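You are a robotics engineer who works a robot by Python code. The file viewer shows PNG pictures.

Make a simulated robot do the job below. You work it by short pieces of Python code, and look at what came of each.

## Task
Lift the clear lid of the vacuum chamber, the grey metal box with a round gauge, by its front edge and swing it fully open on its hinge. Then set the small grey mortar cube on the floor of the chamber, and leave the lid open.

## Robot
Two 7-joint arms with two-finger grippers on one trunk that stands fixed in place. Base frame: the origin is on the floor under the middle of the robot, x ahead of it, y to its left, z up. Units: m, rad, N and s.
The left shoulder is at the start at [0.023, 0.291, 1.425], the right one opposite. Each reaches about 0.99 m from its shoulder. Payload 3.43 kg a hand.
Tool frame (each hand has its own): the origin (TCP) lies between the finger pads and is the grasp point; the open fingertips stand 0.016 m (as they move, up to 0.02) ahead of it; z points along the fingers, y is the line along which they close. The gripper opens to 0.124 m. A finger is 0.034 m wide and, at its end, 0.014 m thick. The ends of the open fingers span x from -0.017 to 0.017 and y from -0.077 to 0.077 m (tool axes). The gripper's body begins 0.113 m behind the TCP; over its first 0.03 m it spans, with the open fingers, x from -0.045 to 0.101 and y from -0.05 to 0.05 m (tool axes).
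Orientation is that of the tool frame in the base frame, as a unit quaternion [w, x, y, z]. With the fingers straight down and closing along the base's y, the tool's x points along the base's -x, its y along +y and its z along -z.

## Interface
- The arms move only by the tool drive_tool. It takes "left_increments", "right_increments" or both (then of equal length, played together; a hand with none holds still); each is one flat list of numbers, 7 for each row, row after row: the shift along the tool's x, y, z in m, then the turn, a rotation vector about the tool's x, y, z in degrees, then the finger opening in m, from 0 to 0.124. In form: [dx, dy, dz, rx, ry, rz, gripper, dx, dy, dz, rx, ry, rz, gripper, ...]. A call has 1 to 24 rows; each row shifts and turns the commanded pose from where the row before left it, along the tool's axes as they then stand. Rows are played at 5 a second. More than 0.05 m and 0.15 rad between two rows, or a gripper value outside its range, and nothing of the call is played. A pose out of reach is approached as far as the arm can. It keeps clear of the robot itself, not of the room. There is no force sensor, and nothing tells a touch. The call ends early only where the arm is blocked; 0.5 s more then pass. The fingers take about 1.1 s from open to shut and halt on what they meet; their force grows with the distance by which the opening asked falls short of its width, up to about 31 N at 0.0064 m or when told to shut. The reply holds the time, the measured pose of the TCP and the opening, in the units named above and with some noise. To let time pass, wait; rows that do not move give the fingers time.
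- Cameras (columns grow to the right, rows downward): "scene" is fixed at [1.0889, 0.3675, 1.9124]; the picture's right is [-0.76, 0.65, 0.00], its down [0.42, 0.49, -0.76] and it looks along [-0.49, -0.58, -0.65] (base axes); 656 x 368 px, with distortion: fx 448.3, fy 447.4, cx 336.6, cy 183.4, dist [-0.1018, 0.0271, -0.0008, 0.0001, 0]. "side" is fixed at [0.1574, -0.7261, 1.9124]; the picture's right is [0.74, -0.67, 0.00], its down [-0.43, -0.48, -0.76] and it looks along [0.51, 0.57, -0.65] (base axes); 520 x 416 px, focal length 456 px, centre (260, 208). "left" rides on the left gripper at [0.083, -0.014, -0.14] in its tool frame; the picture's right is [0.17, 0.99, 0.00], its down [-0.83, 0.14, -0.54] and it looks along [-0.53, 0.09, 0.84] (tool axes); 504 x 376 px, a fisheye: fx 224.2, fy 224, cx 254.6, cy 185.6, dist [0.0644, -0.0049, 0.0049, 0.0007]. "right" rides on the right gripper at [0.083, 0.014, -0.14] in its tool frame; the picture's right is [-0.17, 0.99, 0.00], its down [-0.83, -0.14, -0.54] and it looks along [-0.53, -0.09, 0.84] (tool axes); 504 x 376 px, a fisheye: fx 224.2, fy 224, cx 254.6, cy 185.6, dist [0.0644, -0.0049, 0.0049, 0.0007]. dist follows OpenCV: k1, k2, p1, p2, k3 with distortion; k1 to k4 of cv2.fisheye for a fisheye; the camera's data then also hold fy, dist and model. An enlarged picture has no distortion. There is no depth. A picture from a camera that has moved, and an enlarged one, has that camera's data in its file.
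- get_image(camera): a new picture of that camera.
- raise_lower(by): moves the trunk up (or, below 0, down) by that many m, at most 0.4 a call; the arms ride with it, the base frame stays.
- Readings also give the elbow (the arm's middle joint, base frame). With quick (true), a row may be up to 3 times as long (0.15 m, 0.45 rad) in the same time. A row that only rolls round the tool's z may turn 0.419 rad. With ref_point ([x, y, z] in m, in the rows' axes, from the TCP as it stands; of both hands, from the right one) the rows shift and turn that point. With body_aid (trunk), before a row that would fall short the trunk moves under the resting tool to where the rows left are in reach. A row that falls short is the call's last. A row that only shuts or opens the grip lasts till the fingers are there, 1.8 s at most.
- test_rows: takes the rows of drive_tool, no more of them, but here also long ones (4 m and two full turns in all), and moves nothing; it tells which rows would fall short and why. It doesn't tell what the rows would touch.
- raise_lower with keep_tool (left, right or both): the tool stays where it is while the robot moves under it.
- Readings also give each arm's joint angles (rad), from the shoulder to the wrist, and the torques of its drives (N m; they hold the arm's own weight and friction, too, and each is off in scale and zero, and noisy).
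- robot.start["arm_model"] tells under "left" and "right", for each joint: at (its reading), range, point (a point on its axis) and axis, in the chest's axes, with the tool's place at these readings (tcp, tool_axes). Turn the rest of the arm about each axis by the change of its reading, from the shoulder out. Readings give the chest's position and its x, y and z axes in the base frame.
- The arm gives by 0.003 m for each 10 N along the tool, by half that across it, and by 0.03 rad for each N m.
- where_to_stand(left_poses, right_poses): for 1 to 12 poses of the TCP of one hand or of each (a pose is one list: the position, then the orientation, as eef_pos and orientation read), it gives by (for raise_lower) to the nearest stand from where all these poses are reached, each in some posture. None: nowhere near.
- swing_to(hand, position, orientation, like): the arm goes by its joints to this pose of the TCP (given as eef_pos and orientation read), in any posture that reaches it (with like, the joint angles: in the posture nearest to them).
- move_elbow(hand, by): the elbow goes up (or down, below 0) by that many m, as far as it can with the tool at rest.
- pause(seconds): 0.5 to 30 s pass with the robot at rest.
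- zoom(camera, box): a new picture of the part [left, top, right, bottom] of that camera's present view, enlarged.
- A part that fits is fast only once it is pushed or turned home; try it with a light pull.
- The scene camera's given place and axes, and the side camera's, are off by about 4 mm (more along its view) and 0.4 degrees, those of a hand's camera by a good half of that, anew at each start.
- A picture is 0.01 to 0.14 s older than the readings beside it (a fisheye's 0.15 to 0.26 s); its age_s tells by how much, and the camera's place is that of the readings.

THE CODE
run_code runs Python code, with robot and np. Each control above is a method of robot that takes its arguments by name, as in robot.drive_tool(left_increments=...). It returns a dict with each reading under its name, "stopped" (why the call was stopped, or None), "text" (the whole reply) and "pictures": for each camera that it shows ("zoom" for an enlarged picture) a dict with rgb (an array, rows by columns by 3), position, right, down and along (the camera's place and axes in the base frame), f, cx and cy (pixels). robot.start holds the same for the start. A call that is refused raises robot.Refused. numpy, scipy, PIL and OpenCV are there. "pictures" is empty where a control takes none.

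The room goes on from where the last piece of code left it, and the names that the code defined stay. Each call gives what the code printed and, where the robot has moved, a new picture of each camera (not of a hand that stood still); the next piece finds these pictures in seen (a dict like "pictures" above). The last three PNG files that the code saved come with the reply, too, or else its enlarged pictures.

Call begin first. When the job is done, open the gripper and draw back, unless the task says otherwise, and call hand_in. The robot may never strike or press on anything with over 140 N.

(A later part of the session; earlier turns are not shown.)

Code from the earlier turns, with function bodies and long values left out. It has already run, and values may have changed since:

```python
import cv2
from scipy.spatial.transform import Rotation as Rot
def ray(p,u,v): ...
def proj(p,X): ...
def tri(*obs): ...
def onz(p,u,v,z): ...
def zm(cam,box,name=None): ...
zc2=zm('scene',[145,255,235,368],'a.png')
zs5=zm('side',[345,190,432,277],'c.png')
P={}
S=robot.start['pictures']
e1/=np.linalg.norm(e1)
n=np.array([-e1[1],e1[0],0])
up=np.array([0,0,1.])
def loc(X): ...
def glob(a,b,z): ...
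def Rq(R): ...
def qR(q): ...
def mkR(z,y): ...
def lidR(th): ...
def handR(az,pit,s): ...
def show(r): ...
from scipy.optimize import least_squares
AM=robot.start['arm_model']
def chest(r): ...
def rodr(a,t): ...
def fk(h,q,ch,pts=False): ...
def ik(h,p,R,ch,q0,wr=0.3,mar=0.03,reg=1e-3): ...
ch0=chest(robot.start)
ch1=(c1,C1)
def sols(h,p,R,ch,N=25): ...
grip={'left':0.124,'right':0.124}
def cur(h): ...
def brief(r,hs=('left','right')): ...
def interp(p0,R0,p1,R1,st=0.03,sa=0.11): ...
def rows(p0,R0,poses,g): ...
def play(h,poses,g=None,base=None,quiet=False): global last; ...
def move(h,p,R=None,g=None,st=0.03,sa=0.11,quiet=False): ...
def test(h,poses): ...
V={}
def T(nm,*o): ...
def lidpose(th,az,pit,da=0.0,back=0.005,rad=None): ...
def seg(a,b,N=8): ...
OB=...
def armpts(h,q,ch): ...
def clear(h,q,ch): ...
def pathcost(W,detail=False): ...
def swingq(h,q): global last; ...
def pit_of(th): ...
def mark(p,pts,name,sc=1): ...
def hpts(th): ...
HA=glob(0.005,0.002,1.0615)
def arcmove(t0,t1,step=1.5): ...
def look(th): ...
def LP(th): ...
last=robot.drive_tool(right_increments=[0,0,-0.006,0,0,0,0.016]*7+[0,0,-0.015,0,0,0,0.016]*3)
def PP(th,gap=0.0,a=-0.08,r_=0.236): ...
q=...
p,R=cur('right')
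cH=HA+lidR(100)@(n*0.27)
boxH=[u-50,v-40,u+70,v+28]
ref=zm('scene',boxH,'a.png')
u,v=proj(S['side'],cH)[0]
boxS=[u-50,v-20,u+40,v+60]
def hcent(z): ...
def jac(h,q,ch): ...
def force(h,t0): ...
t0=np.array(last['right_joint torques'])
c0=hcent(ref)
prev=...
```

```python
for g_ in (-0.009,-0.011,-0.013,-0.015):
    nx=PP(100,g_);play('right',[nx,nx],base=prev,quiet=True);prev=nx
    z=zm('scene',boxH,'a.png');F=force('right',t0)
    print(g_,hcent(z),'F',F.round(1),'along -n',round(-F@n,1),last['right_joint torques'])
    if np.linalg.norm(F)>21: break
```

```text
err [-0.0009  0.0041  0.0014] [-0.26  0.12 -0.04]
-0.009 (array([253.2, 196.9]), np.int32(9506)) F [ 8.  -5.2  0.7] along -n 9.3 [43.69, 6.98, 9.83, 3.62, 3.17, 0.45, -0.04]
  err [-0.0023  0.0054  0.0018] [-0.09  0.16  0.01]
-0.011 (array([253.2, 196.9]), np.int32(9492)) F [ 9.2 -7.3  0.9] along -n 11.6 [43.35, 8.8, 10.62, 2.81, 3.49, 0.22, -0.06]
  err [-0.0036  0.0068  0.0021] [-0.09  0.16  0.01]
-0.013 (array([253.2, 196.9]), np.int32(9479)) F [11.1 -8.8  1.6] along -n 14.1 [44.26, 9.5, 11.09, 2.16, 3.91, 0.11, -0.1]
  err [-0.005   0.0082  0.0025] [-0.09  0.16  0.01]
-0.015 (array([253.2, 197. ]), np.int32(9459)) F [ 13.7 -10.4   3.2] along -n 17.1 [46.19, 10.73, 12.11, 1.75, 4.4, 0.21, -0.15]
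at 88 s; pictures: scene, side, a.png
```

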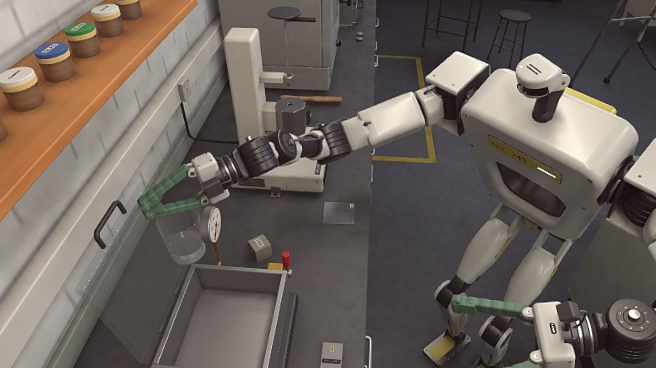

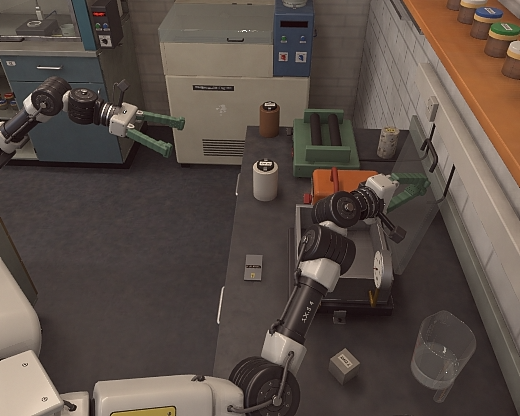

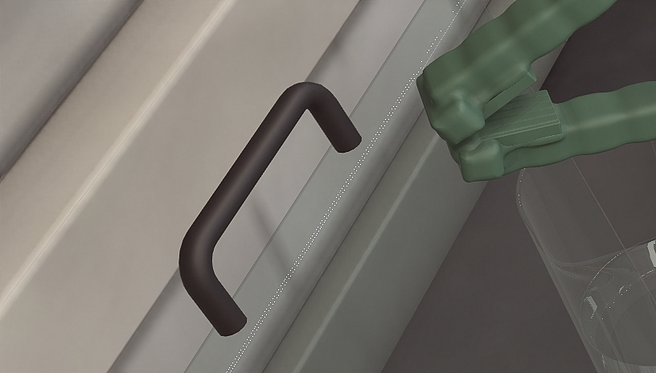

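```python
play('right',interp(*prev,*PP(100,0.06),st=0.015),base=prev,quiet=True)
z=zm('scene',boxH);print(hcent(z))
def cubeR(tilt,yaw):
    d=np.array([np.cos(np.radians(yaw)),np.sin(np.radians(yaw)),0]);t=np.radians(tilt)
    z=d*np.sin(t)-up*np.cos(t);x=d*np.cos(t)+up*np.sin(t)
    return np.stack([x,np.cross(z,x),z],1)
ch=chest(last)
pC=np.array([0.695,-0.4326,0.935]);pD=np.array([0.895,-0.222,0.995])
for nm,c in (('now',ch),('-0.1',ch1),('0',ch0)):
    print(nm,'grasp')
    for q,el in sols('right',pC,cubeR(28,-6),c,14): print(q.round(2),clear('right',q,c)[:2],el.round(2))
    print(nm,'place')
    for q,el in sols('right',pD,cubeR(28,3),c,8): print(q.round(2),clear('right',q,c)[:2],el.round(2))
```

```text
err [0.0015 0.001  0.0006] [-0.1   0.05 -0.11]
(array([253.2, 196.9]), np.int32(9503))
now grasp
[ 1.05  0.12  0.17  1.74  0.28 -1.8   2.79] ('gauge', np.float64(0.118)) [ 0.3  -0.34  0.95]
[ 1.1   0.29 -0.13  1.68  0.99 -1.87  2.37] ('gauge', np.float64(0.118)) [ 0.31 -0.4   0.97]
[ 1.13  0.34 -0.22  1.65  1.18 -1.91  2.27] ('gauge', np.float64(0.118)) [ 0.32 -0.41  0.98]
[ 1.16  0.39 -0.32  1.61  1.35 -1.95  2.18] ('gauge', np.float64(0.118)) [ 0.32 -0.43  0.99]
[ 1.27 -0.14  0.78  1.64 -1.19 -1.91 -2.64] ('gauge', np.float64(0.118)) [ 0.36 -0.26  0.99]
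[ 1.91  0.96 -1.4   1.64 -1.22 -0.43 -0.9 ] ('drum', np.float64(0.076)) [ 0.33 -0.59  1.22]
[ 2.29  0.93 -1.98  1.68 -0.97 -0.27 -0.76] ('drum', np.float64(0.085)) [ 0.33 -0.58  1.3 ]
[ 2.31 -0.37  2.02  1.68  1.   -0.29  0.4 ] ('gauge', np.float64(0.118)) [ 0.45 -0.18  1.33]
[-0.5   2.44  0.49  1.72 -0.57 -0.11 -0.53] ('gauge', np.float64(0.118)) [ 0.36 -0.53  1.39]
[-0.46  2.51  0.38  1.73 -0.48 -0.09 -0.47] ('gauge', np.float64(0.118)) [ 0.36 -0.51  1.41]
[ 2.59 -0.13  2.54  1.72  0.56 -0.11  0.14] ('gauge', np.float64(0.118)) [ 0.43 -0.26  1.42]
now place
[ 1.64 -0.12 -0.04  0.81  0.37 -1.43  2.84] ('lev', np.float64(0.123)) [ 0.44 -0.24  1.12]
[ 1.81 -0.25  0.26  0.55  0.93 -1.15  2.2 ] ('lev', np.float64(0.128)) [ 0.45 -0.2   1.18]
[ 1.92  0.1  -0.61  0.42 -1.04 -0.92 -1.91] ('lev', np.float64(0.128)) [ 0.47 -0.31  1.22]
[ 2.    0.09 -0.84  0.33 -1.09 -0.71 -1.78] ('lev', np.float64(0.128)) [ 0.47 -0.3   1.25]
[ 2.13 -0.1   1.77  0.06  1.1   0.17  1.47] ('lev', np.float64(0.128)) [ 0.47 -0.28  1.27]
[ 2.09  0.03 -1.2   0.21 -1.12 -0.39 -1.63] ('lev', np.float64(0.128)) [ 0.47 -0.27  1.27]
[ 2.17  0.05 -1.86  0.39 -1.06  0.13 -1.19] ('lev', np.float64(0.128)) [ 0.47 -0.28  1.28]
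-0.1 grasp
[ 0.94  0.06  0.25  1.64  0.14 -1.65  2.85] ('gauge', np.float64(0.118)) [ 0.28 -0.32  0.99]
[ 0.95  0.09  0.14  1.62  0.52 -1.65  2.57] ('gauge', np.float64(0.118)) [ 0.28 -0.33  0.99]
[ 0.97  0.02  0.43  1.62 -0.51 -1.65 -2.97] ('gauge', np.float64(0.118)) [ 0.29 -0.31  1.  ]
[ 1.51  0.88 -1.03  1.52 -1.23 -0.59 -1.11] ('drum', np.float64(0.102)) [ 0.31 -0.57  1.2 ]
[ 1.59  0.91 -1.17  1.53 -1.18 -0.54 -1.07] ('drum', np.float64(0.095)) [ 0.31 -0.58  1.22]
[ 1.66  0.92 -1.28  1.53 -1.14 -0.5  -1.04] ('drum', np.float64(0.087)) [ 0.32 -0.58  1.23]
[ 1.89  0.93 -1.65  1.56 -1.   -0.39 -0.93] ('drum', np.float64(0.084)) [ 0.32 -0.58  1.28]
[ 2.38  0.72 -2.54  1.62 -0.56 -0.17 -0.6 ] ('gauge', np.float64(0.118)) [ 0.36 -0.53  1.4 ]
[-0.74  2.45  0.56  1.62 -0.53 -0.16 -0.58] ('gauge', np.float64(0.118)) [ 0.36 -0.52  1.4 ]
[ 2.35 -0.17  2.46  1.61  0.61 -0.18  0.24] ('gauge', np.float64(0.118)) [ 0.44 -0.25  1.42]
[ 2.37 -0.14  2.5   1.62  0.57 -0.17  0.22] ('gauge', np.float64(0.118)) [ 0.44 -0.25  1.42]
[-0.69  2.52  0.42  1.63 -0.43 -0.13 -0.5 ] ('gauge', np.float64(0.118)) [ 0.37 -0.5   1.42]
[ 2.38 -0.13  2.52  1.62  0.56 -0.16  0.21] ('gauge', np.float64(0.118)) [ 0.44 -0.26  1.42]
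-0.1 place
[ 1.56 -0.11 -0.01  0.66  0.21 -1.27  2.97] ('lev', np.float64(0.128)) [ 0.43 -0.25  1.17]
[ 1.56 -0.12 -0.01  0.65  0.22 -1.27  2.96] ('lev', np.float64(0.128)) [ 0.43 -0.25  1.17]
[ 1.57 -0.14  0.02  0.63  0.32 -1.25  2.86] ('lev', np.float64(0.128)) [ 0.43 -0.24  1.18]
[ 1.65  0.03 -0.25  0.54 -0.56 -1.16 -2.49] ('lev', np.float64(0.128)) [ 0.44 -0.3   1.2 ]
[ 1.64 -0.19  0.16  0.53  0.58 -1.15  2.56] ('lev', np.float64(0.128)) [ 0.43 -0.22  1.2 ]
[ 1.76  0.06 -0.46  0.37 -0.75 -0.98 -2.23] ('lev', np.float64(0.128)) [ 0.45 -0.3   1.24]
[ 1.97 -0.07  2.33  0.12  0.81  0.57  1.02] ('lev', np.float64(0.128)) [ 0.45 -0.29  1.27]
[ 2.06 -0.16  2.37  0.4   0.73  0.48  0.88] ('lev', np.float64(0.128)) [ 0.45 -0.25  1.31]
0 grasp
[ 0.72  0.06  0.28  1.27 -0.02 -1.3   2.97] ('gauge', np.float64(0.118)) [ 0.24 -0.32  1.11]
[ 0.72  0.06  0.28  1.27 -0.02 -1.3   2.97] ('gauge', np.float64(0.118)) [ 0.24 -0.32  1.11]
[ 0.78 -0.05  0.36  1.24  0.43 -1.27  2.47] ('gauge', np.float64(0.118)) [ 0.26 -0.28  1.12]
[ 0.73  0.25  0.13  1.22 -0.61 -1.23 -2.61] ('gauge', np.float64(0.118)) [ 0.24 -0.39  1.12]
[ 0.94  0.6  -0.55  1.14 -0.95 -0.81 -1.77] ('gauge', np.float64(0.118)) [ 0.26 -0.49  1.2 ]
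[ 0.98  0.63 -0.66  1.14 -0.95 -0.76 -1.69] ('gauge', np.float64(0.118)) [ 0.27 -0.5   1.21]
[ 1.15  0.72 -1.05  1.15 -0.9  -0.57 -1.45] ('gauge', np.float64(0.118)) [ 0.28 -0.52  1.26]
[ 1.74  0.65 -2.26  1.23 -0.53 -0.15 -0.8 ] ('gauge', np.float64(0.118)) [ 0.34 -0.5   1.39]
[ 1.82 -0.1   2.47  1.23  0.51 -0.14  0.41] ('gauge', np.float64(0.118)) [ 0.41 -0.27  1.42]
[ 1.83  0.57 -2.51  1.25 -0.4  -0.09 -0.64] ('gauge', np.float64(0.118)) [ 0.36 -0.48  1.42]
0 place
at 90 s; pictures: scene, right, side, 299_zoom.png
```

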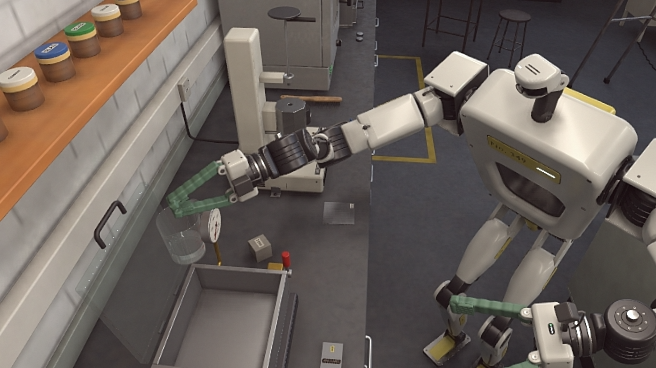

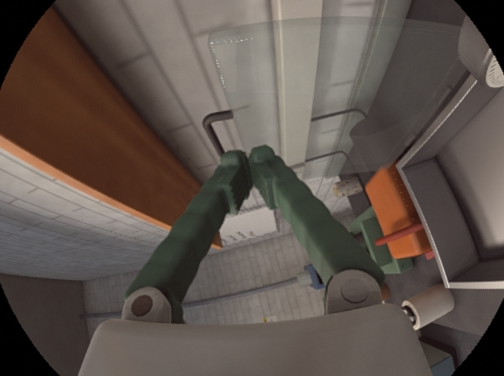

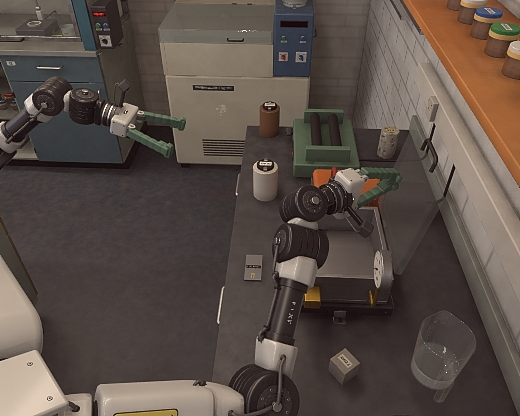

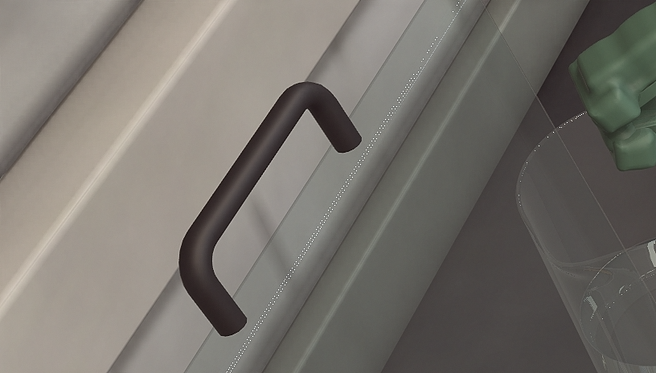

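```python
def simpath(h,poses,c=None,every=1):
    c=c or chest(last);q=np.array(last[h+'_joint angles'])
    for i,(p,R) in enumerate(poses):
        q,e,er=ik(h,p,R,c,q,reg=3e-3)
        if i%every==0 or i==len(poses)-1: print(q.round(2),round(e,4),clear(h,q,c)[:4])
p0,R0=cur('right')
pa=np.array([0.85,-0.24,1.26]);Ra=cubeR(65,0)
pb=np.array([0.85,-0.23,1.15]);Rb=cubeR(42,0)
ps=interp(p0,R0,pa,Ra)+interp(pa,Ra,pb,Rb)
simpath('right',ps,every=3);test('right',[(pa,Ra),(pb,Rb)])
```

```text
[ 1.71  0.46 -0.65  1.46 -0.21 -1.07 -0.65] 0.0 ('gauge', np.float64(0.197), array([ 0.91, -0.31,  1.31]), array([ 0.42, -0.45,  1.15]))
[ 1.73  0.5  -0.65  1.5  -0.42 -1.05 -0.76] 0.0 ('gauge', np.float64(0.194), array([ 0.9, -0.3,  1.3]), array([ 0.42, -0.46,  1.16]))
[ 1.76  0.52 -0.66  1.52 -0.64 -1.03 -0.87] 0.0 ('drum', np.float64(0.189), array([ 0.89, -0.28,  1.29]), array([ 0.42, -0.47,  1.17]))
[ 1.82  0.52 -0.69  1.52 -0.86 -1.01 -0.98] 0.0 ('drum', np.float64(0.19), array([ 0.87, -0.27,  1.28]), array([ 0.42, -0.47,  1.19]))
[ 1.89  0.51 -0.74  1.51 -1.06 -1.   -1.08] 0.0 ('gauge', np.float64(0.192), array([ 0.86, -0.25,  1.27]), array([ 0.43, -0.46,  1.21]))
[ 1.96  0.48 -0.81  1.48 -1.24 -0.98 -1.2 ] 0.0 ('gauge', np.float64(0.194), array([ 0.85, -0.24,  1.26]), array([ 0.43, -0.45,  1.24]))
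[ 2.02  0.39 -0.87  1.22 -1.44 -0.84 -1.1 ] 0.0 ('gauge', np.float64(0.164), array([ 0.85, -0.23,  1.18]), array([ 0.45, -0.41,  1.25]))
[ 2.07  0.36 -0.98  1.12 -1.44 -0.73 -1.09] 0.0 ('lev', np.float64(0.156), array([ 0.85, -0.23,  1.15]), array([ 0.45, -0.4 ,  1.27]))
every row is in reach
at 90 s; pictures: scene, side
```

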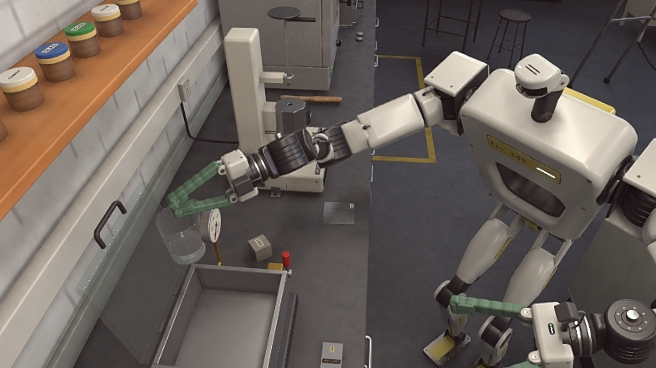

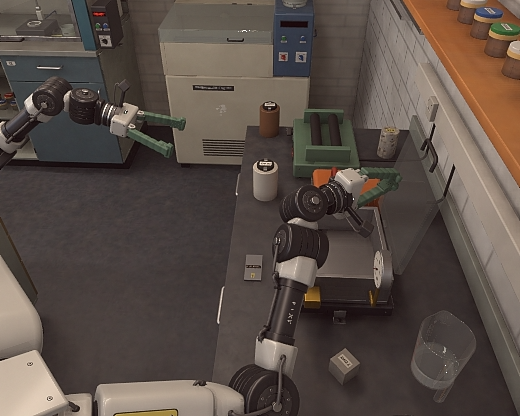

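```python
move('right',pa,Ra,g=0.085)
V['R2']=robot.get_image(camera='right')['pictures']['right']
cF=glob(0.004,0.125,1.0)
u,v=proj(V['R2'],cF)[0];V['R2z']=zm('right',[u-110,v-110,u+110,v+110],'a.png')
move('right',pb+np.array([0.02,0,0]),Rb)
V['R3']=robot.get_image(camera='right')['pictures']['right']
u,v=proj(V['R3'],cF)[0];V['R3z']=zm('right',[u-135,v-135,u+135,v+135],'b.png')
```

```text
t 93.4 stopped None chest [0.0658, -0.0005, 1.2691]
right [0.8508, -0.2426, 1.2597] [-0.001, 0.842, 0.001, 0.539] gap 0.085 
  q [1.96, 0.494, -0.815, 1.494, -1.218, -0.977, -1.204] elb [0.431, -0.4506, 1.2355] 
  tq [41.78, -0.17, 11.44, 2.37, 2.32, -0.45, 0.06]
["right joints allow a turn about the tool's z of: [6.283, -2.618]"]
  err [ 0.0008 -0.0026 -0.0003] [ 0.04 -0.25  0.16]
t 94.6 stopped None chest [0.066, -0.0007, 1.2691]
right [0.8694, -0.2287, 1.1484] [-0.001, 0.934, 0.001, 0.358] gap 0.085 
  q [2.026, 0.311, -0.85, 1.004, -1.396, -0.822, -1.243] elb [0.4576, -0.3874, 1.2565] 
  tq [45.7, -0.3, 8.82, 4.62, 1.84, -0.44, 0.06]
["right joints allow a turn about the tool's z of: [6.283, -2.618]"]
  err [-0.0006  0.0013 -0.0016] [0.07 0.06 0.15]
at 95 s; pictures: scene, right, side, a.png, b.png
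```

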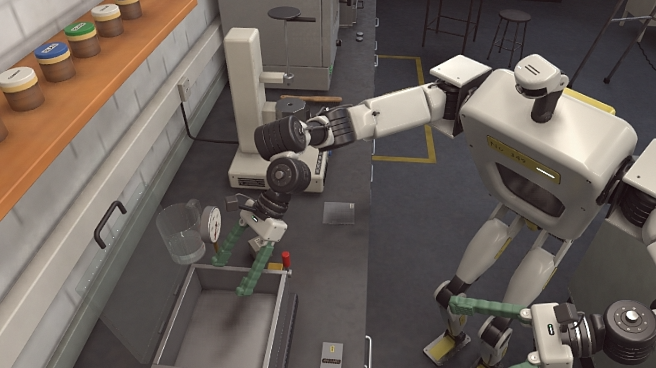

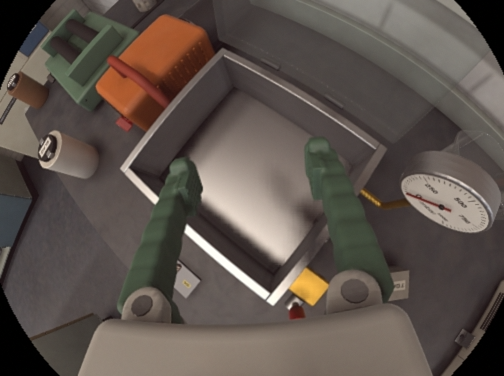

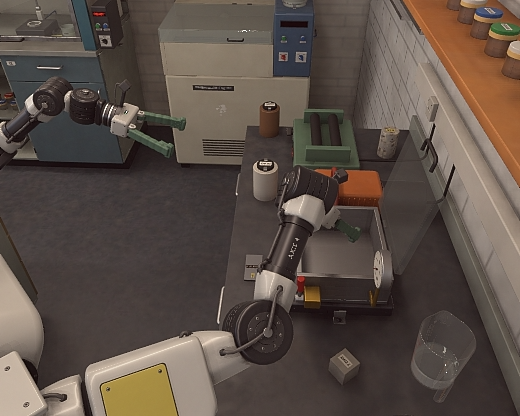

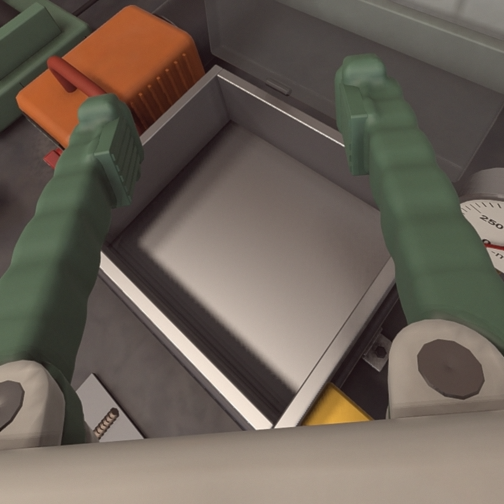

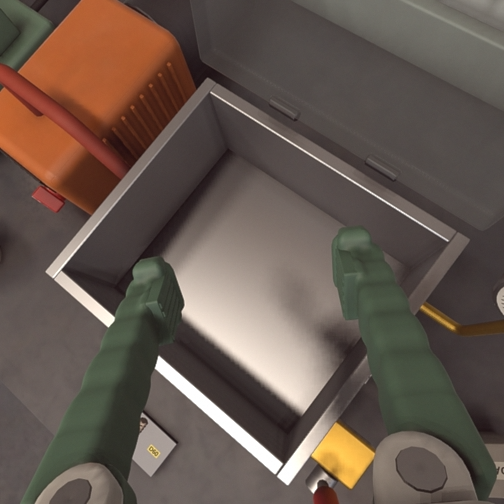

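```python
for nm,uv in [('far back',(210,91)),('near back',(449,239)),('near front',(281,467)),('far front',(61,271))]:
    X=onz(V['R3z'],*uv,1.05);print(nm,X,loc(X))
T('rim far back',(V['R3z'],210,91),(V['R2z'],216,75),(zs5,192,94),(zc2,220,358))
T('floor far back',(V['R3z'],228,150),(V['R2z'],231,120),(V['L3h'],34,291),(zs5,169,198))
for z in (0.95,0.96,0.97): print(z,loc(onz(V['R3z'],228,150,z)),loc(onz(V['R2z'],231,120,z)),loc(onz(zc2,369,108,z)))
pc=np.array([0.70,-0.30,1.16]);Rc=cubeR(35,-6)
p0,R0=cur('right')
simpath('right',interp(p0,R0,pc+[0.04,0.04,0],Rc),every=2)
```

```text
far back [ 1.0812 -0.1976  1.05  ] [0.1298 0.0217 1.05  ]
near back [ 0.9068 -0.3749  1.05  ] [-0.1188  0.0204  1.05  ]
near front [ 0.7508 -0.2202  1.05  ] [-0.1191  0.24    1.05  ]
far front [ 0.9299 -0.0458  1.05  ] [0.1308 0.236  1.05  ]
rim far back [ 1.0823 -0.1997  1.0496] [0.1292 0.0194 1.0496] [0.0023, 0.0027, 0.0037, 0.0065]
floor far back [ 1.0833 -0.1979  0.9598] [0.1312 0.0201 0.9598] [0.0024, 0.0011, 0.0036, 0.0028]
0.95 [0.1371 0.0186 0.95  ] [0.1369 0.0146 0.95  ] [-0.1388  0.0049  0.95  ]
0.96 [0.1312 0.0227 0.96  ] [0.1307 0.0191 0.96  ] [-0.1317  0.0092  0.96  ]
0.97 [0.1253 0.0267 0.97  ] [0.1245 0.0235 0.97  ] [-0.1247  0.0134  0.97  ]
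[ 2.13  0.39 -1.1   1.13 -1.44 -0.63 -1.01] 0.0001 ('lev', np.float64(0.151), array([ 0.84, -0.23,  1.15]), array([ 0.45, -0.41,  1.29]))
[ 2.33  0.49 -1.45  1.37 -1.44 -0.37 -0.68] 0.0 ('lev', np.float64(0.115), array([ 0.79, -0.25,  1.16]), array([ 0.43, -0.45,  1.34]))
[ 2.48  0.56 -1.64  1.58 -1.44 -0.22 -0.46] 0.0 ('lev', np.float64(0.093), array([ 0.74, -0.26,  1.16]), array([ 0.4 , -0.47,  1.39]))
at 95 s; pictures: none, as the robot has not moved
```

```python
move('right',np.array([0.80,-0.24,1.16]),cubeR(40,-3),quiet=True)
last=robot.raise_lower(by=0.165,keep_tool='right');brief(last)
OB.pop('lev');OB['gauge']=np.array([[0.821,-0.39,1.14]])+np.array([0.045*(np.cos(t)*e1+np.sin(t)*up)-d*n for t in np.linspace(0,6.28,13) for d in (0,0.025)])
def clr2(q,c):
    A,p,R,Ps=armpts('right',q,c)
    return {k:round(float(np.linalg.norm(A[:,None]-v[None],axis=2).min()),3) for k,v in OB.items() if k in ('lever','drum','gauge')},Ps[3].round(2)
RC=cubeR(30,-6)
pre=pC-0.12*RC[:,2];print(pre)
p0,R0=cur('right');pm=np.array([0.66,-0.33,1.15])
ps=interp(p0,R0,pm,RC)+interp(pm,RC,pre,RC)+interp(pre,RC,pC,RC)
q=np.array(last['right_joint angles'])
for p,R in ps[::2]:
    q,e,er=ik('right',p,R,chest(last),q,reg=3e-3);print(q.round(2),round(e,4),p.round(2),clr2(q,chest(last)))
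```

```text
err [ 0.0003 -0.0002  0.0028] [ 0.22 -0.65 -0.33]
t 98.8 stopped None chest [-0.0062, -0.0014, 1.4395]
left [0.7003, 0.22, 1.4301] [0.25, 0.741, -0.324, 0.532] gap 0.124 
  q [1.461, 0.833, -0.778, 1.59, -0.923, 0.056, -1.742] elb [0.2851, 0.5572, 1.3846] 
  tq [23.07, 3.57, 10.73, 2.05, 2.15, 0.18, -0.01]
right [0.801, -0.2403, 1.16] [0.009, 0.939, -0.027, 0.343] gap 0.085 
  q [1.698, 0.4, -1.576, 1.096, -0.984, -0.473, -0.958] elb [0.3795, -0.4122, 1.4235] 
  tq [44.37, -0.51, 11.11, -0.25, 1.78, -0.49, -0.06]
[ 0.6353 -0.4263  1.0389]
[ 1.7   0.46 -1.56  1.2  -1.04 -0.48 -0.9 ] 0.0 [ 0.78 -0.26  1.16] ({'lever': 0.221, 'drum': 0.277, 'gauge': 0.129}, array([ 0.37, -0.43,  1.43]))
[ 1.7   0.57 -1.55  1.38 -1.15 -0.48 -0.8 ] 0.0 [ 0.73 -0.29  1.15] ({'lever': 0.178, 'drum': 0.249, 'gauge': 0.141}, array([ 0.35, -0.47,  1.43]))
[ 1.71  0.68 -1.53  1.53 -1.24 -0.46 -0.71] 0.0 [ 0.68 -0.32  1.15] ({'lever': 0.139, 'drum': 0.23, 'gauge': 0.151}, array([ 0.33, -0.51,  1.43]))
[ 1.67  0.78 -1.54  1.61 -1.22 -0.45 -0.72] 0.0 [ 0.66 -0.35  1.13] ({'lever': 0.108, 'drum': 0.209, 'gauge': 0.153}, array([ 0.31, -0.54,  1.42]))
[ 1.6   0.86 -1.57  1.62 -1.09 -0.47 -0.83] 0.0 [ 0.65 -0.39  1.08] ({'lever': 0.096, 'drum': 0.18, 'gauge': 0.155}, array([ 0.29, -0.56,  1.4 ]))
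[ 1.52  0.93 -1.61  1.59 -0.95 -0.46 -0.95] 0.0 [ 0.64 -0.43  1.04] ({'lever': 0.1, 'drum': 0.151, 'gauge': 0.15}, array([ 0.26, -0.58,  1.38]))
[ 1.47  0.86 -1.64  1.44 -0.83 -0.43 -1.04] 0.0 [ 0.66 -0.43  1.  ] ({'lever': 0.119, 'drum': 0.145, 'gauge': 0.117}, array([ 0.28, -0.56,  1.36]))
[ 1.41  0.78 -1.66  1.26 -0.73 -0.38 -1.12] 0.0 [ 0.68 -0.43  0.96] ({'lever': 0.148, 'drum': 0.146, 'gauge': 0.091}, array([ 0.29, -0.54,  1.34]))
at 99 s; pictures: scene, right, left, side
```

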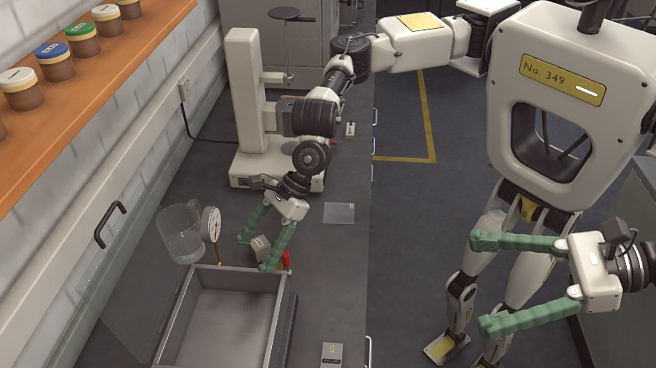

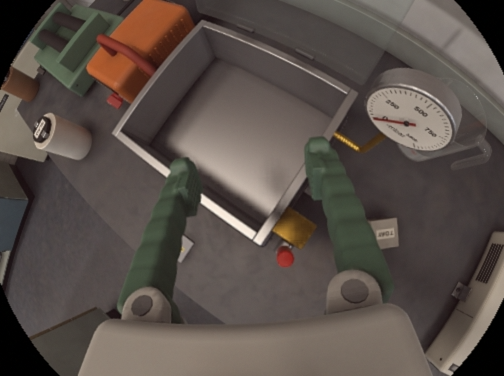

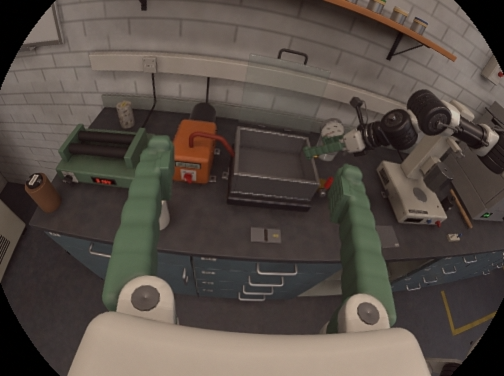

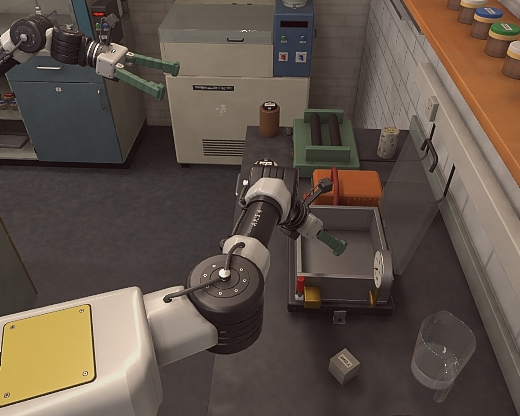

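```python
def family(p,R,c,q):
    rg=np.array(AM['right']['range'])
    for j3s in (np.arange(-1.6,-2.56,-0.3),np.arange(-1.3,0.3,0.3)):
        qq=q.copy()
        for j3 in j3s:
            def f(x):
                a,B=fk('right',x,c);return np.r_[a-p,0.3*Rot.from_matrix(B@R.T).as_rotvec(),0.1*(x[2]-j3)]
            s=least_squares(f,qq);qq=s.x
            print('  ',qq.round(2),'ok' if (qq>rg[:,0]).all() and (qq<rg[:,1]).all() else 'LIM',clr2(qq,c))
c=chest(last);q=np.array(last['right_joint angles'])
for p,R in [cur('right'),(np.array([0.74,-0.30,1.12]),RC),(np.array([0.69,-0.43,1.06]),RC),(pC,RC)]:
    print(p);family(p,R,c,q)
```

```text
[ 0.801  -0.2403  1.16  ]
   [ 1.71  0.4  -1.6   1.1  -0.98 -0.46 -0.94] ok ({'lever': 0.245, 'drum': 0.297, 'gauge': 0.13}, array([ 0.38, -0.41,  1.43]))
   [ 1.84  0.36 -1.9   1.13 -0.88 -0.3  -0.76] ok ({'lever': 0.257, 'drum': 0.33, 'gauge': 0.13}, array([ 0.38, -0.4 ,  1.47]))
   [ 1.97  0.3  -2.2   1.16 -0.74 -0.16 -0.57] ok ({'lever': 0.282, 'drum': 0.372, 'gauge': 0.13}, array([ 0.38, -0.38,  1.51]))
   [ 2.08  0.2  -2.5   1.2  -0.57 -0.04 -0.36] ok ({'lever': 0.317, 'drum': 0.416, 'gauge': 0.13}, array([ 0.38, -0.35,  1.54]))
   [ 1.57  0.4  -1.3   1.07 -1.05 -0.63 -1.12] ok ({'lever': 0.249, 'drum': 0.273, 'gauge': 0.13}, array([ 0.38, -0.41,  1.39]))
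   [ 1.44  0.37 -1.    1.06 -1.08 -0.82 -1.31] ok ({'lever': 0.267, 'drum': 0.262, 'gauge': 0.13}, array([ 0.37, -0.41,  1.35]))
   [ 1.3   0.31 -0.7   1.07 -1.05 -1.01 -1.54] ok ({'lever': 0.296, 'drum': 0.265, 'gauge': 0.13}, array([ 0.36, -0.39,  1.3 ]))
   [ 1.16  0.21 -0.4   1.12 -0.89 -1.22 -1.9 ] ok ({'lever': 0.336, 'drum': 0.29, 'gauge': 0.13}, array([ 0.35, -0.36,  1.26]))
   [ 1.04 -0.14 -0.1   1.18  0.68 -1.32 -3.64] LIM ({'lever': 0.424, 'drum': 0.414, 'gauge': 0.13}, array([ 0.33, -0.23,  1.22]))
   [ 1.14 -0.33  0.2   1.09  1.01 -1.09 -4.17] LIM ({'lever': 0.442, 'drum': 0.46, 'gauge': 0.13}, array([ 0.34, -0.18,  1.26]))
[ 0.74 -0.3   1.12]
   [ 1.69  0.52 -1.6   1.21 -1.13 -0.38 -0.86] ok ({'lever': 0.198, 'drum': 0.258, 'gauge': 0.123}, array([ 0.36, -0.46,  1.42]))
   [ 1.84  0.49 -1.9   1.25 -1.   -0.22 -0.72] ok ({'lever': 0.206, 'drum': 0.293, 'gauge': 0.123}, array([ 0.37, -0.45,  1.46]))
   [ 1.97  0.43 -2.2   1.29 -0.83 -0.09 -0.56] ok ({'lever': 0.233, 'drum': 0.335, 'gauge': 0.123}, array([ 0.37, -0.43,  1.51]))
   [ 2.09  0.33 -2.5   1.32 -0.63  0.03 -0.38] ok ({'lever': 0.275, 'drum': 0.373, 'gauge': 0.123}, array([ 0.37, -0.4 ,  1.54]))
   [ 1.55  0.52 -1.3   1.17 -1.23 -0.55 -0.99] ok ({'lever': 0.206, 'drum': 0.234, 'gauge': 0.123}, array([ 0.36, -0.46,  1.38]))
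   [ 1.41  0.48 -1.    1.14 -1.32 -0.73 -1.12] ok ({'lever': 0.229, 'drum': 0.224, 'gauge': 0.123}, array([ 0.36, -0.44,  1.34]))
   [ 1.29  0.41 -0.7   1.11 -1.39 -0.94 -1.25] ok ({'lever': 0.263, 'drum': 0.23, 'gauge': 0.123}, array([ 0.35, -0.43,  1.31]))
   [ 1.19  0.31 -0.4   1.1  -1.42 -1.17 -1.42] ok ({'lever': 0.302, 'drum': 0.252, 'gauge': 0.123}, array([ 0.35, -0.4 ,  1.27]))
   [ 1.1   0.19 -0.1   1.13 -1.35 -1.41 -1.68] ok ({'lever': 0.345, 'drum': 0.29, 'gauge': 0.123}, array([ 0.34, -0.36,  1.24]))
   [ 0.99  0.06  0.11  1.27 -0.98 -1.59 -2.19] ok ({'lever': 0.386, 'drum': 0.335, 'gauge': 0.125}, array([ 0.32, -0.32,  1.2 ]))
[ 0.69 -0.43  1.06]
   [ 1.57  0.83 -1.6   1.37 -0.96 -0.37 -1.03] ok ({'lever': 0.107, 'drum': 0.171, 'gauge': 0.112}, array([ 0.29, -0.55,  1.39]))
   [ 1.74  0.8  -1.9   1.4  -0.85 -0.27 -0.91] ok ({'lever': 0.099, 'drum': 0.193, 'gauge': 0.112}, array([ 0.3 , -0.55,  1.43]))
   [ 1.9   0.74 -2.2   1.42 -0.71 -0.18 -0.78] ok ({'lever': 0.115, 'drum': 0.218, 'gauge': 0.112}, array([ 0.31, -0.53,  1.47]))
   [ 2.03  0.64 -2.5   1.44 -0.54 -0.1  -0.62] ok ({'lever': 0.154, 'drum': 0.242, 'gauge': 0.112}, array([ 0.33, -0.51,  1.51]))
   [ 1.41  0.82 -1.3   1.35 -1.07 -0.48 -1.14] ok ({'lever': 0.131, 'drum': 0.152, 'gauge': 0.112}, array([ 0.29, -0.55,  1.35]))
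   [ 1.25  0.78 -1.    1.32 -1.16 -0.61 -1.26] ok ({'lever': 0.166, 'drum': 0.143, 'gauge': 0.112}, array([ 0.28, -0.54,  1.32]))
   [ 1.11  0.71 -0.7   1.3  -1.24 -0.76 -1.38] ok ({'lever': 0.207, 'drum': 0.147, 'gauge': 0.112}, array([ 0.28, -0.53,  1.28]))
   [ 0.99  0.6  -0.4   1.28 -1.32 -0.94 -1.53] ok ({'lever': 0.253, 'drum': 0.168, 'gauge': 0.112}, array([ 0.27, -0.5 ,  1.24]))
   [ 0.91  0.46 -0.1   1.26 -1.36 -1.15 -1.72] ok ({'lever': 0.299, 'drum': 0.203, 'gauge': 0.112}, array([ 0.27, -0.46,  1.21]))
   [ 0.86  0.28  0.2   1.29 -1.27 -1.38 -2.04] ok ({'lever': 0.339, 'drum': 0.244, 'gauge': 0.112}, array([ 0.27, -0.4 ,  1.17]))
[ 0.695  -0.4326  0.935 ]
   [ 1.35  0.73 -1.6   1.15 -0.71 -0.37 -1.2 ] ok ({'lever': 0.171, 'drum': 0.148, 'gauge': 0.084}, array([ 0.3 , -0.53,  1.32]))
   [ 1.5   0.71 -1.9   1.17 -0.62 -0.27 -1.03] ok ({'lever': 0.155, 'drum': 0.162, 'gauge': 0.084}, array([ 0.32, -0.52,  1.35]))
   [ 1.63  0.65 -2.2   1.19 -0.5  -0.19 -0.85] ok ({'lever': 0.155, 'drum': 0.185, 'gauge': 0.084}, array([ 0.33, -0.5 ,  1.39]))
   [ 1.74  0.56 -2.5   1.21 -0.36 -0.12 -0.65] ok ({'lever': 0.174, 'drum': 0.211, 'gauge': 0.084}, array([ 0.35, -0.48,  1.41]))
   [ 1.2   0.73 -1.3   1.13 -0.78 -0.47 -1.36] ok ({'lever': 0.198, 'drum': 0.145, 'gauge': 0.084}, array([ 0.28, -0.52,  1.29]))
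   [ 1.06  0.69 -1.    1.12 -0.82 -0.59 -1.54] ok ({'lever': 0.231, 'drum': 0.154, 'gauge': 0.084}, array([ 0.27, -0.52,  1.26]))
   [ 0.93  0.63 -0.7   1.11 -0.85 -0.73 -1.74] ok ({'lever': 0.27, 'drum': 0.175, 'gauge': 0.084}, array([ 0.26, -0.5 ,  1.22]))
   [ 0.82  0.53 -0.4   1.12 -0.83 -0.88 -1.98] ok ({'lever': 0.312, 'drum': 0.192, 'gauge': 0.084}, array([ 0.24, -0.48,  1.19]))
   [ 0.72  0.38 -0.1   1.15 -0.71 -1.05 -2.32] ok ({'lever': 0.358, 'drum': 0.222, 'gauge': 0.084}, array([ 0.23, -0.43,  1.15]))
   [ 0.67  0.15  0.2   1.21 -0.27 -1.21 -2.99] ok ({'lever': 0.408, 'drum': 0.264, 'gauge': 0.084}, array([ 0.23, -0.36,  1.12]))
at 99 s; pictures: none, as the robot has not moved
```

```python
move('right',np.array([0.76,-0.28,1.15]),RC,quiet=True)
last=robot.move_elbow(hand='right',by=-0.18);brief(last,('right',));print(clr2(np.array(last['right_joint angles']),chest(last)))
for p in ([0.72,-0.33,1.14],[0.69,-0.38,1.12]):
    move('right',np.array(p),RC,quiet=True)
    cl=clr2(np.array(last['right_joint angles']),chest(last));print(last['right_joint angles'],cl,last['stopped'])
    if min(cl[0]['lever'],cl[0]['drum'])<0.17: break
```

```text
err [-0.0016  0.0015  0.0024] [0.13 0.06 0.22]
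t 102.8 stopped None chest [-0.0085, 0.0007, 1.4421]
right [0.7594, -0.2771, 1.1524] [0.012, 0.965, -0.048, 0.257] gap 0.085 
  q [1.147, 0.11, -0.042, 1.068, -1.204, -1.497, -1.864] elb [0.3489, -0.3298, 1.2582] 
  tq [42.24, 0.94, 1.85, 9.26, 1.12, 0.18, 0.07]
({'lever': 0.357, 'drum': 0.318, 'gauge': 0.124}, array([ 0.35, -0.33,  1.26]))
  err [-0.001  -0.0017 -0.0028] [-0.03  0.18 -0.06]
[1.0, 0.044, 0.258, 1.285, -1.255, -1.672, -2.058] ({'lever': 0.385, 'drum': 0.333, 'gauge': 0.115}, array([ 0.32, -0.32,  1.21])) None
  err [-0.0005  0.0019  0.0022] [ 0.24 -0.42  0.14]
[0.906, 0.016, 0.422, 1.433, -1.166, -1.705, -2.304] ({'lever': 0.378, 'drum': 0.316, 'gauge': 0.109}, array([ 0.3 , -0.31,  1.18])) None
at 105 s; pictures: scene, right, side
```

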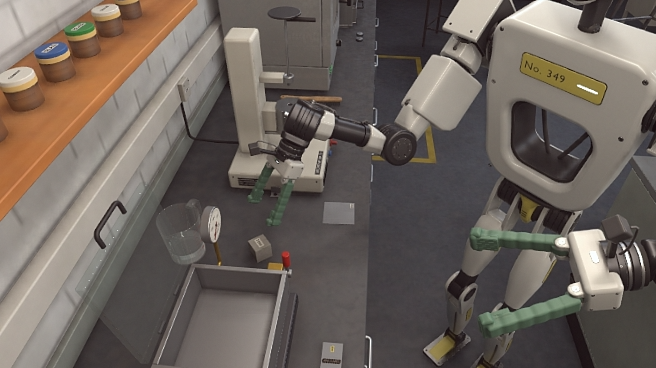

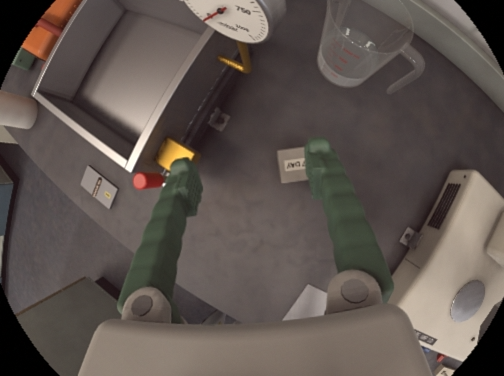

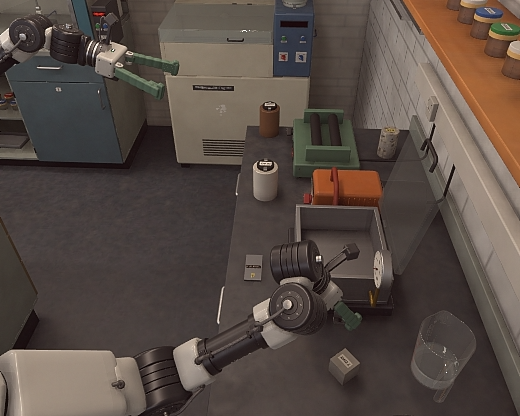

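```python
move('right',np.array([0.68,-0.43,1.08]),RC,quiet=True)
print(last['right_joint angles'],clr2(np.array(last['right_joint angles']),chest(last)))
V['R4']=robot.get_image(camera='right')['pictures']['right']
u,v=proj(V['R4'],pC+[0,0,0.017])[0];V['R4z']=zm('right',[u-45,v-45,u+45,v+45],'a.png')
move('right',np.array([0.675,-0.43,1.015]),RC)
print(clr2(np.array(last['right_joint angles']),chest(last)))
V['R5']=robot.get_image(camera='right')['pictures']['right']
u,v=proj(V['R5'],pC+[0,0,0.017])[0];V['R5z']=zm('right',[u-55,v-55,u+55,v+55],'b.png')
for k in ('R4z','R5z'): print(proj(V[k],np.array(list(P.values()))).round())
```

```text
err [ 0.0021 -0.0012 -0.0014] [-0.49 -0.16 -0.18]
[0.84, 0.15, 0.386, 1.375, -1.162, -1.55, -2.295] ({'lever': 0.35, 'drum': 0.265, 'gauge': 0.117}, array([ 0.28, -0.36,  1.17]))
t 107.0 stopped None chest [-0.0087, 0.0008, 1.4422]
right [0.6754, -0.4305, 1.0159] [0.015, 0.965, -0.052, 0.256] gap 0.085 
  q [0.726, 0.271, 0.188, 1.34, -1.007, -1.335, -2.262] elb [0.2411, -0.4009, 1.1462] 
  tq [33.01, 8.63, 2.19, 9.33, 0.96, 0.43, -0.05]
["right joints allow a turn about the tool's z of: [4.538, -1.745]"]
  err [ 0.0004 -0.0005  0.0009] [-0.1   0.29 -0.2 ]
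({'lever': 0.36, 'drum': 0.243, 'gauge': 0.105}, array([ 0.24, -0.4 ,  1.15]))
[[366. 346.]
 [166. 374.]
 [134. 170.]
 [337. 139.]]
[[370. 351.]
 [166. 380.]
 [133. 172.]
 [340. 139.]]
at 107 s; pictures: scene, right, side, a.png, b.png
```

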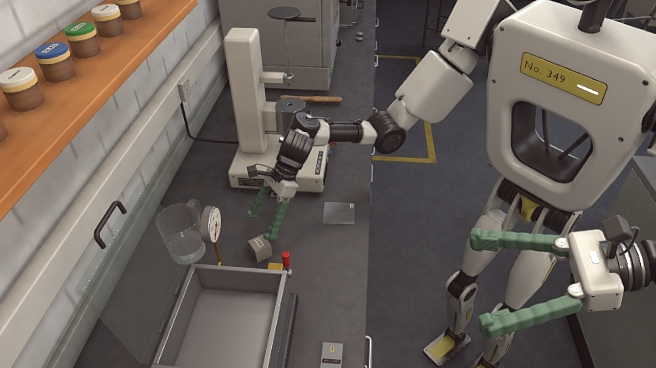

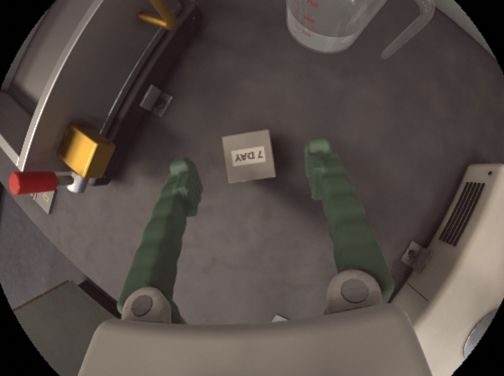

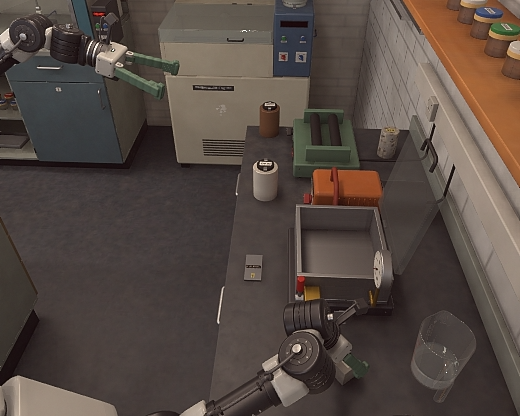

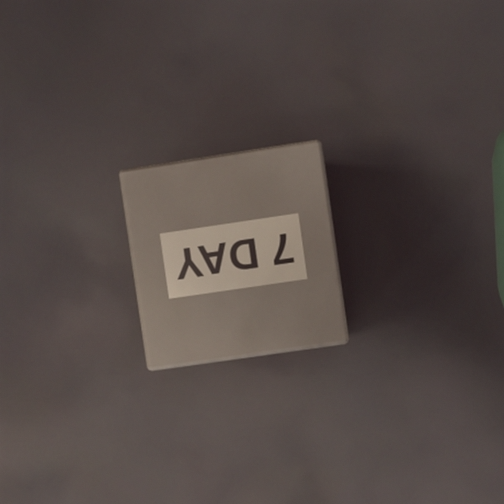

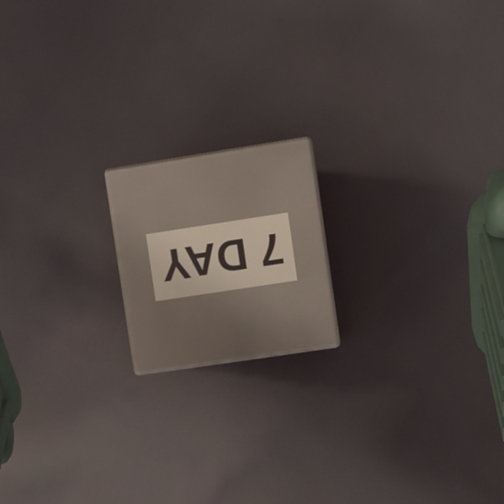

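```python
c4=[(349,344),(147,371),(119,172),(322,140)];c5=[(340,347),(134,375),(104,170),(311,137)]
for k,cc in (('R4z',c4),('R5z',c5)):
    X=np.array([onz(V[k],*uv,0.951) for uv in cc]);d=(X[2]-X[1]+X[3]-X[0])/2
    print(X.mean(0),np.linalg.norm(X-np.roll(X,1,0),axis=1),np.degrees(np.arctan2(d[1],d[0])))
cc=X.mean(0);yaw=np.degrees(np.arctan2(d[1],d[0]))
RC=cubeR(30,yaw);pC=np.array([cc[0],cc[1],0.934])-0.002*np.array([1,0,0])
move('right',pC-0.05*RC[:,2],RC,quiet=True)
move('right',pC,RC,st=0.015)
print(clr2(np.array(last['right_joint angles']),chest(last)))
zm('scene',[225,195,315,275],'a.png');zm('right',[160,90,350,280],'b.png')
```

```text
[ 0.696  -0.4287  0.951 ] [0.0487 0.0489 0.0482 0.049 ] -6.569234599648534
[ 0.6975 -0.4258  0.951 ] [0.0491 0.0493 0.0489 0.0492] -6.416955324153216
  err [-0.0023 -0.0026  0.0001] [ 0.24 -0.09  0.19]
t 109.8 stopped None chest [-0.0085, 0.0005, 1.4421]
right [0.6977, -0.4239, 0.9315] [0.013, 0.965, -0.057, 0.257] gap 0.085 
  q [0.721, 0.358, -0.098, 1.124, -0.66, -1.054, -2.363] elb [0.2331, -0.4237, 1.1513] 
  tq [33.33, 9.79, 4.55, 10.17, 0.97, 0.31, 0.09]
["right joints allow a turn about the tool's z of: [2.443, -2.443]"]
  err [ 0.0022  0.0019 -0.0025] [ 0.26  0.16 -0.28]
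({'lever': 0.363, 'drum': 0.232, 'gauge': 0.08}, array([ 0.23, -0.42,  1.15]))
at 110 s; pictures: scene, right, side, a.png, b.png
```

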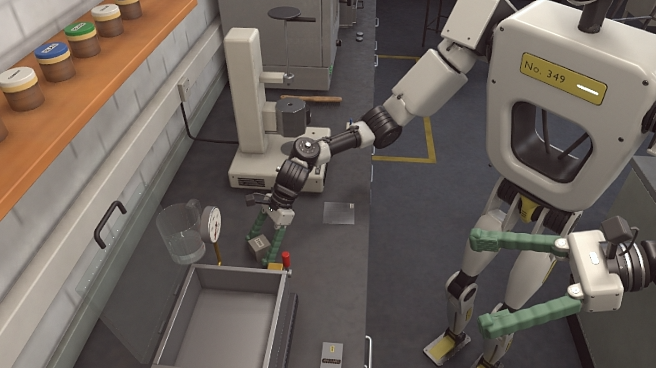

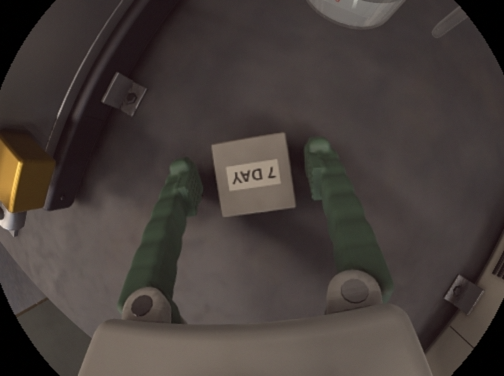

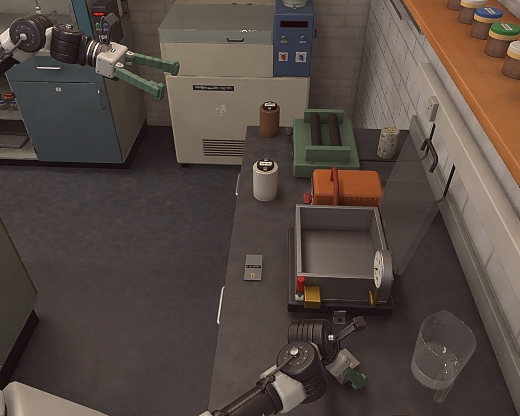

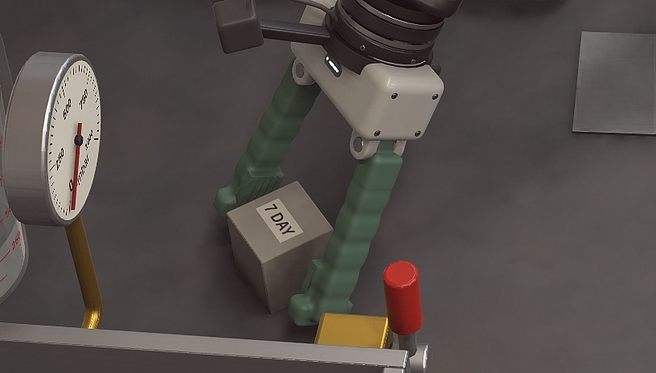

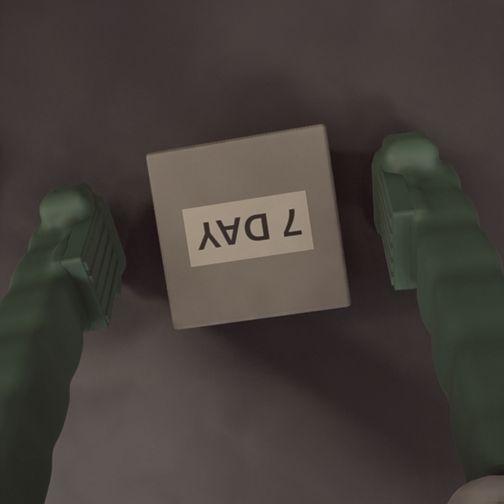

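```python
grip['right']=0.0
last=robot.drive_tool(right_increments=[0,0,0,0,0,0,0.06]+[0,0,0,0,0,0,0.0]);brief(last,('right',))
pGr,RGr=cur('right');zg0=zm('right',[160,90,350,280],'a.png')
move('right',pGr+np.array([-0.01,0,0.05]),RGr,st=0.015)
zg1=zm('right',[160,90,350,280],'b.png');zm('scene',[225,185,315,265],'c.png')
```

```text
t 111.5 stopped None chest [-0.0086, 0.0006, 1.4421]
right [0.6975, -0.4239, 0.9317] [0.013, 0.965, -0.057, 0.257] gap 0.0499 
  q [0.721, 0.358, -0.098, 1.126, -0.66, -1.054, -2.361] elb [0.2331, -0.4237, 1.1513] 
  tq [34.78, 8.44, 4.75, 9.69, 0.88, 0.4, 0.0]
["right joints allow a turn about the tool's z of: [2.443, -2.443]"]
t 112.8 stopped None chest [-0.0081, 0.0005, 1.4419]
right [0.6846, -0.4237, 0.9818] [0.013, 0.965, -0.057, 0.257] gap 0.0499 
  q [0.71, 0.316, 0.056, 1.276, -0.846, -1.222, -2.295] elb [0.2343, -0.4109, 1.147] 
  tq [36.89, 8.18, 3.95, 10.97, 1.12, 0.58, 0.04]
["right joints allow a turn about the tool's z of: [3.142, -2.443]"]
  err [-0.0029  0.0002  0.0001] [0. 0. 0.]
at 113 s; pictures: scene, right, side, a.png, b.png, c.png
```

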